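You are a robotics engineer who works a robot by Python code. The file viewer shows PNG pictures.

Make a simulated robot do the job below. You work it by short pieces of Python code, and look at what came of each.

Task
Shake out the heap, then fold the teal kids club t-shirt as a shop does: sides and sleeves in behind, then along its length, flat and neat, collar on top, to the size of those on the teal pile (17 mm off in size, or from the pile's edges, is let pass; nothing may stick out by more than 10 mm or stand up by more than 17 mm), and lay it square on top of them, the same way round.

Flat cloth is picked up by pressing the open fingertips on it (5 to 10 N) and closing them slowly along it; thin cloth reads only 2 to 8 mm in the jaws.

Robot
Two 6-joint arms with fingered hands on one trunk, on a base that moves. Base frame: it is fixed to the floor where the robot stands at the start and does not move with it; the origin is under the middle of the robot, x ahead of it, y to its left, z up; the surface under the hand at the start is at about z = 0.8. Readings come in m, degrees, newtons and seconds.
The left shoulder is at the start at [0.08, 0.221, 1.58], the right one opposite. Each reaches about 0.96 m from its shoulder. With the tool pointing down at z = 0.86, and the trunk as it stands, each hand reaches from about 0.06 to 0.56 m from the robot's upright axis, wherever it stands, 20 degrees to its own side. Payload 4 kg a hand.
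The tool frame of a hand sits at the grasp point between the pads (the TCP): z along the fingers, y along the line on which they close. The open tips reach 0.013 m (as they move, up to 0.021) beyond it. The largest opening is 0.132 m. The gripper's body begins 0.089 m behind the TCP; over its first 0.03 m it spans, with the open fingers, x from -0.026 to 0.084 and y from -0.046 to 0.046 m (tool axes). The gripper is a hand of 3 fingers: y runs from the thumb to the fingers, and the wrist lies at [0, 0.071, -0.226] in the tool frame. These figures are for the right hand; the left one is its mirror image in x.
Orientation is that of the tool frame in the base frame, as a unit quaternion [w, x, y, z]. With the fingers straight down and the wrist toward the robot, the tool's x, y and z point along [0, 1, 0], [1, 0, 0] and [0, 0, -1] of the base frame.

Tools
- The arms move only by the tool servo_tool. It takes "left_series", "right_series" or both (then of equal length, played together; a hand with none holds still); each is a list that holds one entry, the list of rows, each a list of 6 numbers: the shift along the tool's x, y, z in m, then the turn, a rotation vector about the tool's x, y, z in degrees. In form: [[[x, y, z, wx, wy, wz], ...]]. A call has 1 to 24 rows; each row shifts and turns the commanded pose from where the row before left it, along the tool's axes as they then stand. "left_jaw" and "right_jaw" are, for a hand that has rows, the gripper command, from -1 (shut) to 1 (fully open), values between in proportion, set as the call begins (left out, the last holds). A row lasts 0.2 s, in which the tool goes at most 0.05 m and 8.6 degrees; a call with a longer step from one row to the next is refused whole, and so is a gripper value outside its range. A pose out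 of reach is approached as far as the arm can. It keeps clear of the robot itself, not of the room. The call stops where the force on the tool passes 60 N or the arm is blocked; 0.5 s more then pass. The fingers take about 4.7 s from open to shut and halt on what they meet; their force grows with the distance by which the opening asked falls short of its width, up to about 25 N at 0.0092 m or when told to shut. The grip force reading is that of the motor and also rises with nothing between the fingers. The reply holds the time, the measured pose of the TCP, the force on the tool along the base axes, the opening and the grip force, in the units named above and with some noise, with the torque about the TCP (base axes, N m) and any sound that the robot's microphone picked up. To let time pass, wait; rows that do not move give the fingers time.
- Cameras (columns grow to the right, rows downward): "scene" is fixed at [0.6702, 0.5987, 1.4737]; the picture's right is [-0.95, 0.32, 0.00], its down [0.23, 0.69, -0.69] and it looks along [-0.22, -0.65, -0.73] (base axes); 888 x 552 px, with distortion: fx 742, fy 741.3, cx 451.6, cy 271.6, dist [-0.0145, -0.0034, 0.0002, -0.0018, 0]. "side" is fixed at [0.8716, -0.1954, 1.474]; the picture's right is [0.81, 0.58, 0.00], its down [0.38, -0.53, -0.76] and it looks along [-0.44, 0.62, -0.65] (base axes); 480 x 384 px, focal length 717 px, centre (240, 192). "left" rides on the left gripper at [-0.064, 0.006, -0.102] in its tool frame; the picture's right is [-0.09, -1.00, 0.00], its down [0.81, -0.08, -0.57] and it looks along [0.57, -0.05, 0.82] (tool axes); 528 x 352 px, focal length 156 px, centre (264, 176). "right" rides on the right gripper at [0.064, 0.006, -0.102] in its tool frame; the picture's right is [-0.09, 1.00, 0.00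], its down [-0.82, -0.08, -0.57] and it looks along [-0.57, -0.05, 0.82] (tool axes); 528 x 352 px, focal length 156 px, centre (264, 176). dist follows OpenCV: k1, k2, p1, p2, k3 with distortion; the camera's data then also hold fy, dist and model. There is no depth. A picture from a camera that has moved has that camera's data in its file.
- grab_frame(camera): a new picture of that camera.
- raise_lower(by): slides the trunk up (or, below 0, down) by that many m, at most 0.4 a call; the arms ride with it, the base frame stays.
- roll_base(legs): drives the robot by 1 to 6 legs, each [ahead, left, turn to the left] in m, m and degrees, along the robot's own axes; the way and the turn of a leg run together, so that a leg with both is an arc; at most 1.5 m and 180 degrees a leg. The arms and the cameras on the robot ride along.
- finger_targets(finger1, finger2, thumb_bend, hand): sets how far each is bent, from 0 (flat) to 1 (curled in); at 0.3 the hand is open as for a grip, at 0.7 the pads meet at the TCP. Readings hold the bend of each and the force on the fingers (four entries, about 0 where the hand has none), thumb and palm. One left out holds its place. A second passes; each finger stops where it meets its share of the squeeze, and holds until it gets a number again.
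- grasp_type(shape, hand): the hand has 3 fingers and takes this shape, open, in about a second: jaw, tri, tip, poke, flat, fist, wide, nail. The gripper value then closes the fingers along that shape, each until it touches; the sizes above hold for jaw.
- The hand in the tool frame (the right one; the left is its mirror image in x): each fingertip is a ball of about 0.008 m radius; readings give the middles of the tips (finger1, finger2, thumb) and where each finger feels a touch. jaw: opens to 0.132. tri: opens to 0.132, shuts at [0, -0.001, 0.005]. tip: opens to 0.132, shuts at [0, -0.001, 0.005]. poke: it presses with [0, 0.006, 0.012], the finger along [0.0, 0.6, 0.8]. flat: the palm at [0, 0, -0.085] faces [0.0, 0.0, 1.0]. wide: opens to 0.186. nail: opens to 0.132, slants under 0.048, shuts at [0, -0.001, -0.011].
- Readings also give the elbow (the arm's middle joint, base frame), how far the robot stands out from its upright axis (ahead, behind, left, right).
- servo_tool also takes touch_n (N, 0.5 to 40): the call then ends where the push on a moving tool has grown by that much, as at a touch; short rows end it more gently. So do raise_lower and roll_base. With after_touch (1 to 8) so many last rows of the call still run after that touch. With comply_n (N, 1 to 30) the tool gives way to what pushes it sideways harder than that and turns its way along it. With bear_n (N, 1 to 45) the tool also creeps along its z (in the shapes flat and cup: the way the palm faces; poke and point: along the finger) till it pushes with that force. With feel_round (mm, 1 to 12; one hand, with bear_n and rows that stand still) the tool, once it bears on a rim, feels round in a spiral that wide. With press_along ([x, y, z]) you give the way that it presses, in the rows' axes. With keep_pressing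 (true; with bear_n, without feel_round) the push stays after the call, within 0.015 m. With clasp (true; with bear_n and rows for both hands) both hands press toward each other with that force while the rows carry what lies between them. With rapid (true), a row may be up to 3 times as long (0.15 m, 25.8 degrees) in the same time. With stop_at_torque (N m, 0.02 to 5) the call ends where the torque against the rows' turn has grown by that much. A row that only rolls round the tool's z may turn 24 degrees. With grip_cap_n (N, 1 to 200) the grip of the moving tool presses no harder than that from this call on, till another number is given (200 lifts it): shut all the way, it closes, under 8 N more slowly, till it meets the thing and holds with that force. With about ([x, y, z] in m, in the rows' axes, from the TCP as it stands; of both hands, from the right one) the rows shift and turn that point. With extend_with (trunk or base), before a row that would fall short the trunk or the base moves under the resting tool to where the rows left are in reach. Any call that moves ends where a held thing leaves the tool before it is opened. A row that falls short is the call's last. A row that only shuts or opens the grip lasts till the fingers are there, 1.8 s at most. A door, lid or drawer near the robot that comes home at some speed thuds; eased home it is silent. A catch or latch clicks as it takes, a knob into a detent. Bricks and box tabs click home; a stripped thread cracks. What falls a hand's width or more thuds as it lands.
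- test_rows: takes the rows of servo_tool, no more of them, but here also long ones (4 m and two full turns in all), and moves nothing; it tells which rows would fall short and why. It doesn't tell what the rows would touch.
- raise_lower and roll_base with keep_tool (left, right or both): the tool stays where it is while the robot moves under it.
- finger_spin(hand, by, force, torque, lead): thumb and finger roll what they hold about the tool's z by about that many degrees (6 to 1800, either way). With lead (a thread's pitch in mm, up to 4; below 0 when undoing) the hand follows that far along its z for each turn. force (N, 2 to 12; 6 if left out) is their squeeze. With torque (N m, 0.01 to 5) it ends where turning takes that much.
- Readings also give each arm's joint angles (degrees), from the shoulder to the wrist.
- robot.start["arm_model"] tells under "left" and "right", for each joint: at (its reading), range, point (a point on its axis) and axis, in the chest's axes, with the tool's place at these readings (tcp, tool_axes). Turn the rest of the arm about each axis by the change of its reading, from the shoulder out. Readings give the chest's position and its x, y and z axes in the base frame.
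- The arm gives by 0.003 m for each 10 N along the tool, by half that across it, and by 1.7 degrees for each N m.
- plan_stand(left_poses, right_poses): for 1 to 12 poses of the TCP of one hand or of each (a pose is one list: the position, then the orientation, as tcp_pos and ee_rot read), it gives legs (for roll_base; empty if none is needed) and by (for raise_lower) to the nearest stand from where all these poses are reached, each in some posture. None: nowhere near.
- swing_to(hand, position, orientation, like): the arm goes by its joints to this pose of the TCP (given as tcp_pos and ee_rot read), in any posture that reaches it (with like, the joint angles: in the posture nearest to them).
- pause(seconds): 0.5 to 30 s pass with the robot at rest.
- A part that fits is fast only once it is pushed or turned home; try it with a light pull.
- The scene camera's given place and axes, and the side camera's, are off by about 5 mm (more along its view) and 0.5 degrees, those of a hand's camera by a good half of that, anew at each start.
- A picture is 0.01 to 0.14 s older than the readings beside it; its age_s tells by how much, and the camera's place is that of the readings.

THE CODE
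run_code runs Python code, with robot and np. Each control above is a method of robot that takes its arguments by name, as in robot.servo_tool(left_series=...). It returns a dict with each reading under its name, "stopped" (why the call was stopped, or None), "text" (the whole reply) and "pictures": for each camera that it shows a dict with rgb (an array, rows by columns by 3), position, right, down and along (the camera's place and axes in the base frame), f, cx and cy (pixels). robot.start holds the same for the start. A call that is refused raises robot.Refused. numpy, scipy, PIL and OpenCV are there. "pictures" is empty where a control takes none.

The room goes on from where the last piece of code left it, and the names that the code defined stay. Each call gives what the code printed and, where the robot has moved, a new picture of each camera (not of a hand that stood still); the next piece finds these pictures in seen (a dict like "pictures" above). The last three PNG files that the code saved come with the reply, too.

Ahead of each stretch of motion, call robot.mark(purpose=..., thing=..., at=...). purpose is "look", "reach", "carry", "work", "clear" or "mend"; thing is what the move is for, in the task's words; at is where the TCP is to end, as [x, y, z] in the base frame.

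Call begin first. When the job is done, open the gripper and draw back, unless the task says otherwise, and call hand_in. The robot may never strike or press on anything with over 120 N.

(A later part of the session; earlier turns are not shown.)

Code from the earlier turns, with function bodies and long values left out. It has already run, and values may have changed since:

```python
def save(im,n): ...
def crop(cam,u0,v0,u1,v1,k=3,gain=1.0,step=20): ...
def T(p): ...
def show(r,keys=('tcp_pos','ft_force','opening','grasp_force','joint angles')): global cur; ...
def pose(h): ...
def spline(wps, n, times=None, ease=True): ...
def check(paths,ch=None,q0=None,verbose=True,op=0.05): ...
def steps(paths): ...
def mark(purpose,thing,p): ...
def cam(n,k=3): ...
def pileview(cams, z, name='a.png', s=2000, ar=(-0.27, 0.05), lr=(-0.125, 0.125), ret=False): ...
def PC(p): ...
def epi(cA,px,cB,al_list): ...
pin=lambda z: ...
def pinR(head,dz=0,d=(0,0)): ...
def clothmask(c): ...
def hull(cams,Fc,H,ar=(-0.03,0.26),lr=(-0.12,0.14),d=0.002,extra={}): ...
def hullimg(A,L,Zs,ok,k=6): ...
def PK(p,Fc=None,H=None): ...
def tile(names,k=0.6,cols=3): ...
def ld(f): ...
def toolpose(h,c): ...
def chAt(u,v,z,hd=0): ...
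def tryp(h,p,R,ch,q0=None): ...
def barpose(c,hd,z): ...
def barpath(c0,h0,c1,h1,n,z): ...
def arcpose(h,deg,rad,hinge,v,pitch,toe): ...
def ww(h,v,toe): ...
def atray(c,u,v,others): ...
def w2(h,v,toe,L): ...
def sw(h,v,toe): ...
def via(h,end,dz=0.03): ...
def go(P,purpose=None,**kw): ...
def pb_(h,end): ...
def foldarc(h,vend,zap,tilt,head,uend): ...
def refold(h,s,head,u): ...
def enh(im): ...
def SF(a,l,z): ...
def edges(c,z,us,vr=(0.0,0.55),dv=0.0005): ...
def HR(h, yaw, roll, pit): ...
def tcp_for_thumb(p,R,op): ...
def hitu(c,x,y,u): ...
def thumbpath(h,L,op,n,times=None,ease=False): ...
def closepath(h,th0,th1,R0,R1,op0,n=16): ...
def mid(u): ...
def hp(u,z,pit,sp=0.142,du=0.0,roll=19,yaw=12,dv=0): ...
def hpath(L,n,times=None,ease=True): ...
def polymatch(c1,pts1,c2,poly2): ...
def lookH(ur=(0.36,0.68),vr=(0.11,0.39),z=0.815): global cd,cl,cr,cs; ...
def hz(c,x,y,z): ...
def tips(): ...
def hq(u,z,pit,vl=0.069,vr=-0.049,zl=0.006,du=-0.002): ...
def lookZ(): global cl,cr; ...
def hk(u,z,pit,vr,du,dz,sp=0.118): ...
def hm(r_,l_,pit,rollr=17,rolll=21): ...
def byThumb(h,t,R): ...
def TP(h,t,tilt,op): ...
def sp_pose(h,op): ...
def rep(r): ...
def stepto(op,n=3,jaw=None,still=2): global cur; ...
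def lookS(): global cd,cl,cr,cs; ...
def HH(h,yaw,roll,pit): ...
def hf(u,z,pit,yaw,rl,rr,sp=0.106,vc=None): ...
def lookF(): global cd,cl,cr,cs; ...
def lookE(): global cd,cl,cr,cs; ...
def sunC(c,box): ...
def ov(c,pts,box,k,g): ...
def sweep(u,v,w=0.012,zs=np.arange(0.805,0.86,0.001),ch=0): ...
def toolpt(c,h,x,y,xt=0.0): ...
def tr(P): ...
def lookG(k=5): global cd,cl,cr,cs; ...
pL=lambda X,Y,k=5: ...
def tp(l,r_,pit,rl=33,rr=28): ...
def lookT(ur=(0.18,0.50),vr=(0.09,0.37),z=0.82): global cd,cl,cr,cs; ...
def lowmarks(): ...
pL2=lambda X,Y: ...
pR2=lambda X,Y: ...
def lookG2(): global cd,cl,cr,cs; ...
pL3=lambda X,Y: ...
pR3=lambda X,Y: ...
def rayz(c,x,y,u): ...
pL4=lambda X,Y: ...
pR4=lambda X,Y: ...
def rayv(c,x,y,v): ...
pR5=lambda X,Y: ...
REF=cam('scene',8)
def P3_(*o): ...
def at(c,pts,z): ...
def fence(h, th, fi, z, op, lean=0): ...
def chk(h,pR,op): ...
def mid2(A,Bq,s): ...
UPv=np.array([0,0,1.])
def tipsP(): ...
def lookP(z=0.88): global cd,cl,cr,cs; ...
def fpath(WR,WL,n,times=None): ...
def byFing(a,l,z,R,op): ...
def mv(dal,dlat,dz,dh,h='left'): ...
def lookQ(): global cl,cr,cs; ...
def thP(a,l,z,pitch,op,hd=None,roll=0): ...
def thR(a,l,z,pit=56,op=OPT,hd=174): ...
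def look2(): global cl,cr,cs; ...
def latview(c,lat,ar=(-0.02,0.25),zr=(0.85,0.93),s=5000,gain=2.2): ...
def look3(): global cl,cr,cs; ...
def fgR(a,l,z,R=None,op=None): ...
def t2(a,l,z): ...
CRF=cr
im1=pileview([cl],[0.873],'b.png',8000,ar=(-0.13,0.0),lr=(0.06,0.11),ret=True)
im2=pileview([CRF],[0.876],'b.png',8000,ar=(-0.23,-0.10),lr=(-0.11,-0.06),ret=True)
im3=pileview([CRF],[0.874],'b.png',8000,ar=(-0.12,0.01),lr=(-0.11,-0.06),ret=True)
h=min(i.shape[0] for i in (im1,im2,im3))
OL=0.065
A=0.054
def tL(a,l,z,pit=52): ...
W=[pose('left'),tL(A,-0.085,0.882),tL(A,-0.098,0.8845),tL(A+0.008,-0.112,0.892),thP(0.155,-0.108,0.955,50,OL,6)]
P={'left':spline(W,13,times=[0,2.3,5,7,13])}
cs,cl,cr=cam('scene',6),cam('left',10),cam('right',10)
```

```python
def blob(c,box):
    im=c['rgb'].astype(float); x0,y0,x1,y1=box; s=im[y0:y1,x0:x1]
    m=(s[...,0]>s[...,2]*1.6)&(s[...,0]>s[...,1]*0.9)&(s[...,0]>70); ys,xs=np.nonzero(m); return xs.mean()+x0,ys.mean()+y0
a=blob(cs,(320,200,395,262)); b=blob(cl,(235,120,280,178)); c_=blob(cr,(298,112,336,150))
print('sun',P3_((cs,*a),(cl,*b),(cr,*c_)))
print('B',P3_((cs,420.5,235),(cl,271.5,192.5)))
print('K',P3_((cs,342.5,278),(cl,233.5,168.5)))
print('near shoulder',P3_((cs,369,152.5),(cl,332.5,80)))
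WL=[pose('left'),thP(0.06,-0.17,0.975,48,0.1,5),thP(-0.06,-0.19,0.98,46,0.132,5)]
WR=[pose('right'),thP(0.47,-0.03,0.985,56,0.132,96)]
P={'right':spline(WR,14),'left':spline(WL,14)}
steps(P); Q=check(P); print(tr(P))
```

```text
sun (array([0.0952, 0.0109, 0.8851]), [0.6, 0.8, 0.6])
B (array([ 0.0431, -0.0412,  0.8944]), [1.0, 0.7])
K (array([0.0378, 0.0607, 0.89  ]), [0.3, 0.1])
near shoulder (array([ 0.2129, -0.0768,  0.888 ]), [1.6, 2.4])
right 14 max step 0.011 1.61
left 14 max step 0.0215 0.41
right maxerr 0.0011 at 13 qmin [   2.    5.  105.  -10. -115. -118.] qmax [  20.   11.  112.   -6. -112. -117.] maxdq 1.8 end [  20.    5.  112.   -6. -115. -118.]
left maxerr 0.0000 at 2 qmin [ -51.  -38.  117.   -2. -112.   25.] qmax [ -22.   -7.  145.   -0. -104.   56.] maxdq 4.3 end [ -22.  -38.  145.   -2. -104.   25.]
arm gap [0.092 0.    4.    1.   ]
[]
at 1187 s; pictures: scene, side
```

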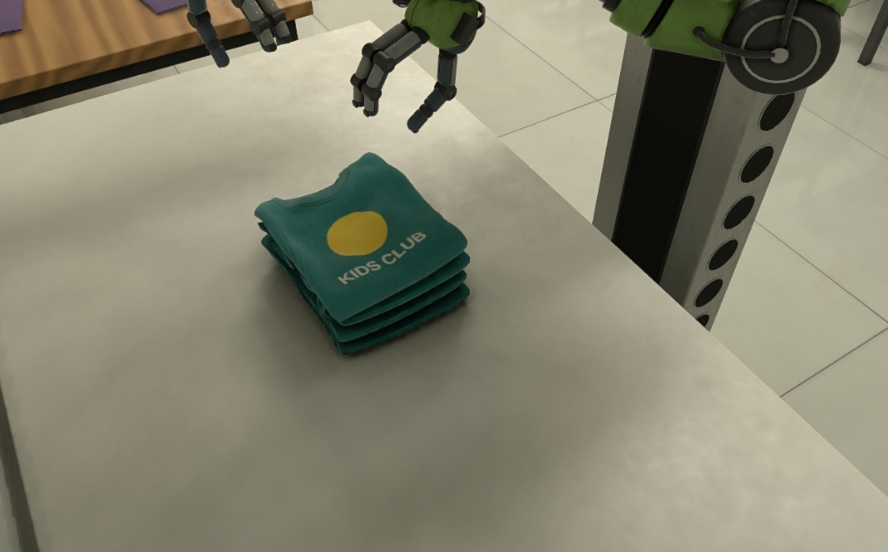

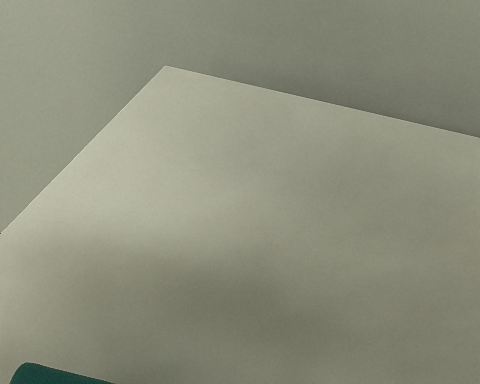

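```python
WL=[pose('left'),thP(0.08,-0.16,0.962,48,0.1,5),thP(-0.02,-0.18,0.955,46,0.132,5)]
WR=[pose('right'),thP(0.45,0.0,0.975,56,0.132,98)]
P={'right':spline(WR,14),'left':spline(WL,14)}
r=go(P,'clear',left_jaw=1,right_jaw=1)
mark('clear','teal kids club t-shirt',pose('right')[0]+0.08*UPv)
r=robot.raise_lower(by=0.08); show(r)
tipsP()
cs=cam('scene',6)
save(np.hstack([crop(REF,240,140,490,365,3,1.7,10),crop(cs,240,140,490,365,3,1.7,10)]),'a.png')
```

```text
right 14 max step 0.0081 1.43
left 14 max step 0.0173 0.43
right maxerr 0.0000 at 12 qmin [   2.    8.  105.  -10. -113. -117.] qmax [  16.   11.  107.   -6. -112. -115.] maxdq 1.4 end [  16.    8.  107.   -6. -113. -115.]
left maxerr 0.0000 at 5 qmin [ -51.  -33.  116.   -2. -111.   37.] qmax [ -33.   -6.  139.   -0. -102.   56.] maxdq 2.7 end [ -33.  -33.  139.   -2. -102.   37.]
arm gap [0.091 0.    4.    1.   ]
t 1190.7 stopped None
  left uvz [ 0.4067 -0.0331  1.0094] {'ft_force': [1.2, -0.5, -0.8], 'opening': 0.132, 'grasp_force': 0.0, 'joint angles': [-33.0, -33.7, 0.0, 139.2, -2.1, -102.2, 36.6]}
  right uvz [ 0.5566 -0.4357  1.0207] {'ft_force': [1.3, 1.1, 0.0], 'opening': 0.132, 'grasp_force': 0.1, 'joint angles': [15.7, 7.4, 0.0, 108.5, -6.3, -113.2, -115.5]}
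  err right [-0.0005  0.0003  0.0004] 0.3
  err left [ 0.0008  0.0006 -0.0006] 0.4
t 1192.4 stopped None
  left uvz [ 0.4061 -0.0337  1.0887] {'ft_force': [1.0, -0.6, -0.7], 'opening': 0.132, 'grasp_force': 0.1, 'joint angles': [-33.4, -33.8, 0.0, 139.2, -2.2, -102.0, 37.0]}
  right uvz [ 0.5571 -0.4356  1.1   ] {'ft_force': [0.3, 0.7, 0.2], 'opening': 0.132, 'grasp_force': 0.2, 'joint angles': [15.7, 7.5, 0.0, 108.4, -6.3, -113.2, -115.5]}
left [[-0.0104, -0.0702, 1.1355], [-0.0347, -0.0718, 1.137], [-0.0198, -0.1803, 1.0341]] [0.0, 0.1, 0.1, 0.0, 0.1, 0.0]
right [[0.325, -0.0205, 1.1357], [0.325, 0.0029, 1.137], [0.451, -0.0003, 1.0547]] [0.0, 0.0, 0.0, 0.0, 0.0, 0.0]
at 1192 s; pictures: scene, right, left, side, a.png
```

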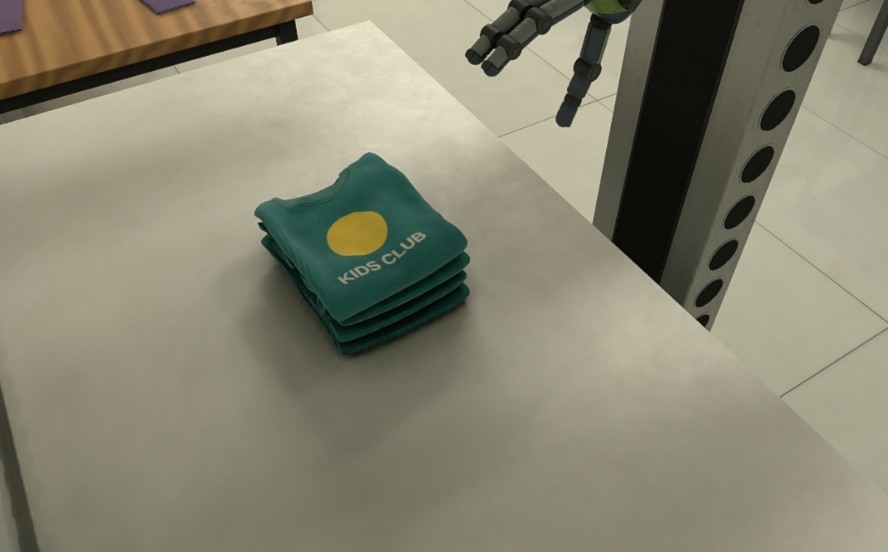

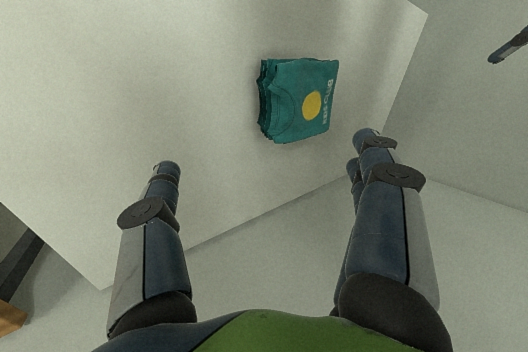

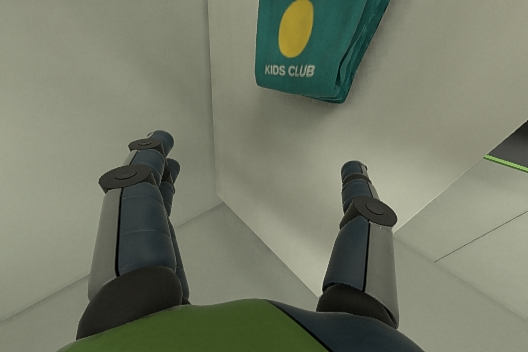

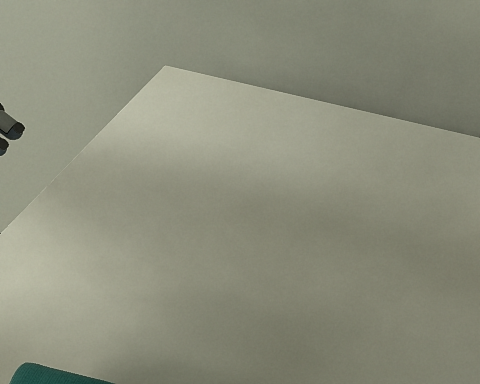

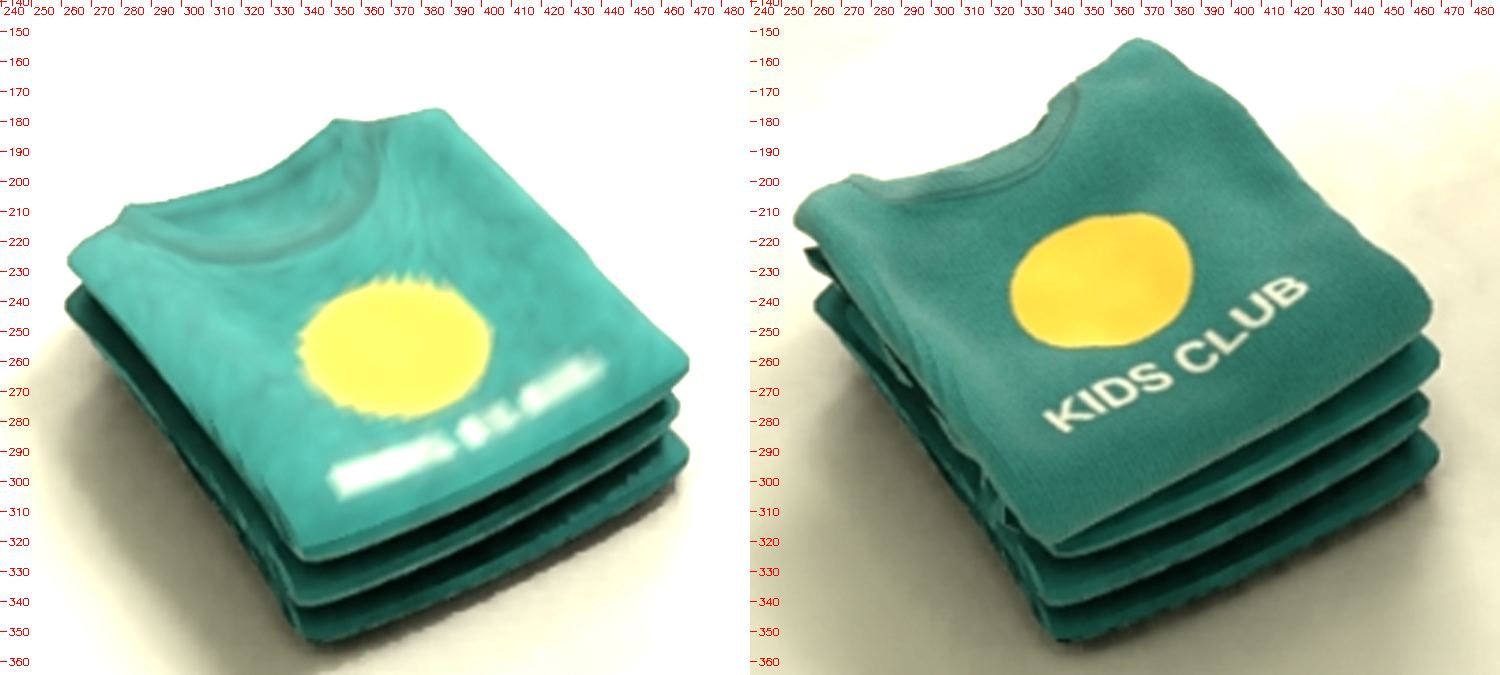

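Request:
hand_in()

```text
Handed in.
```

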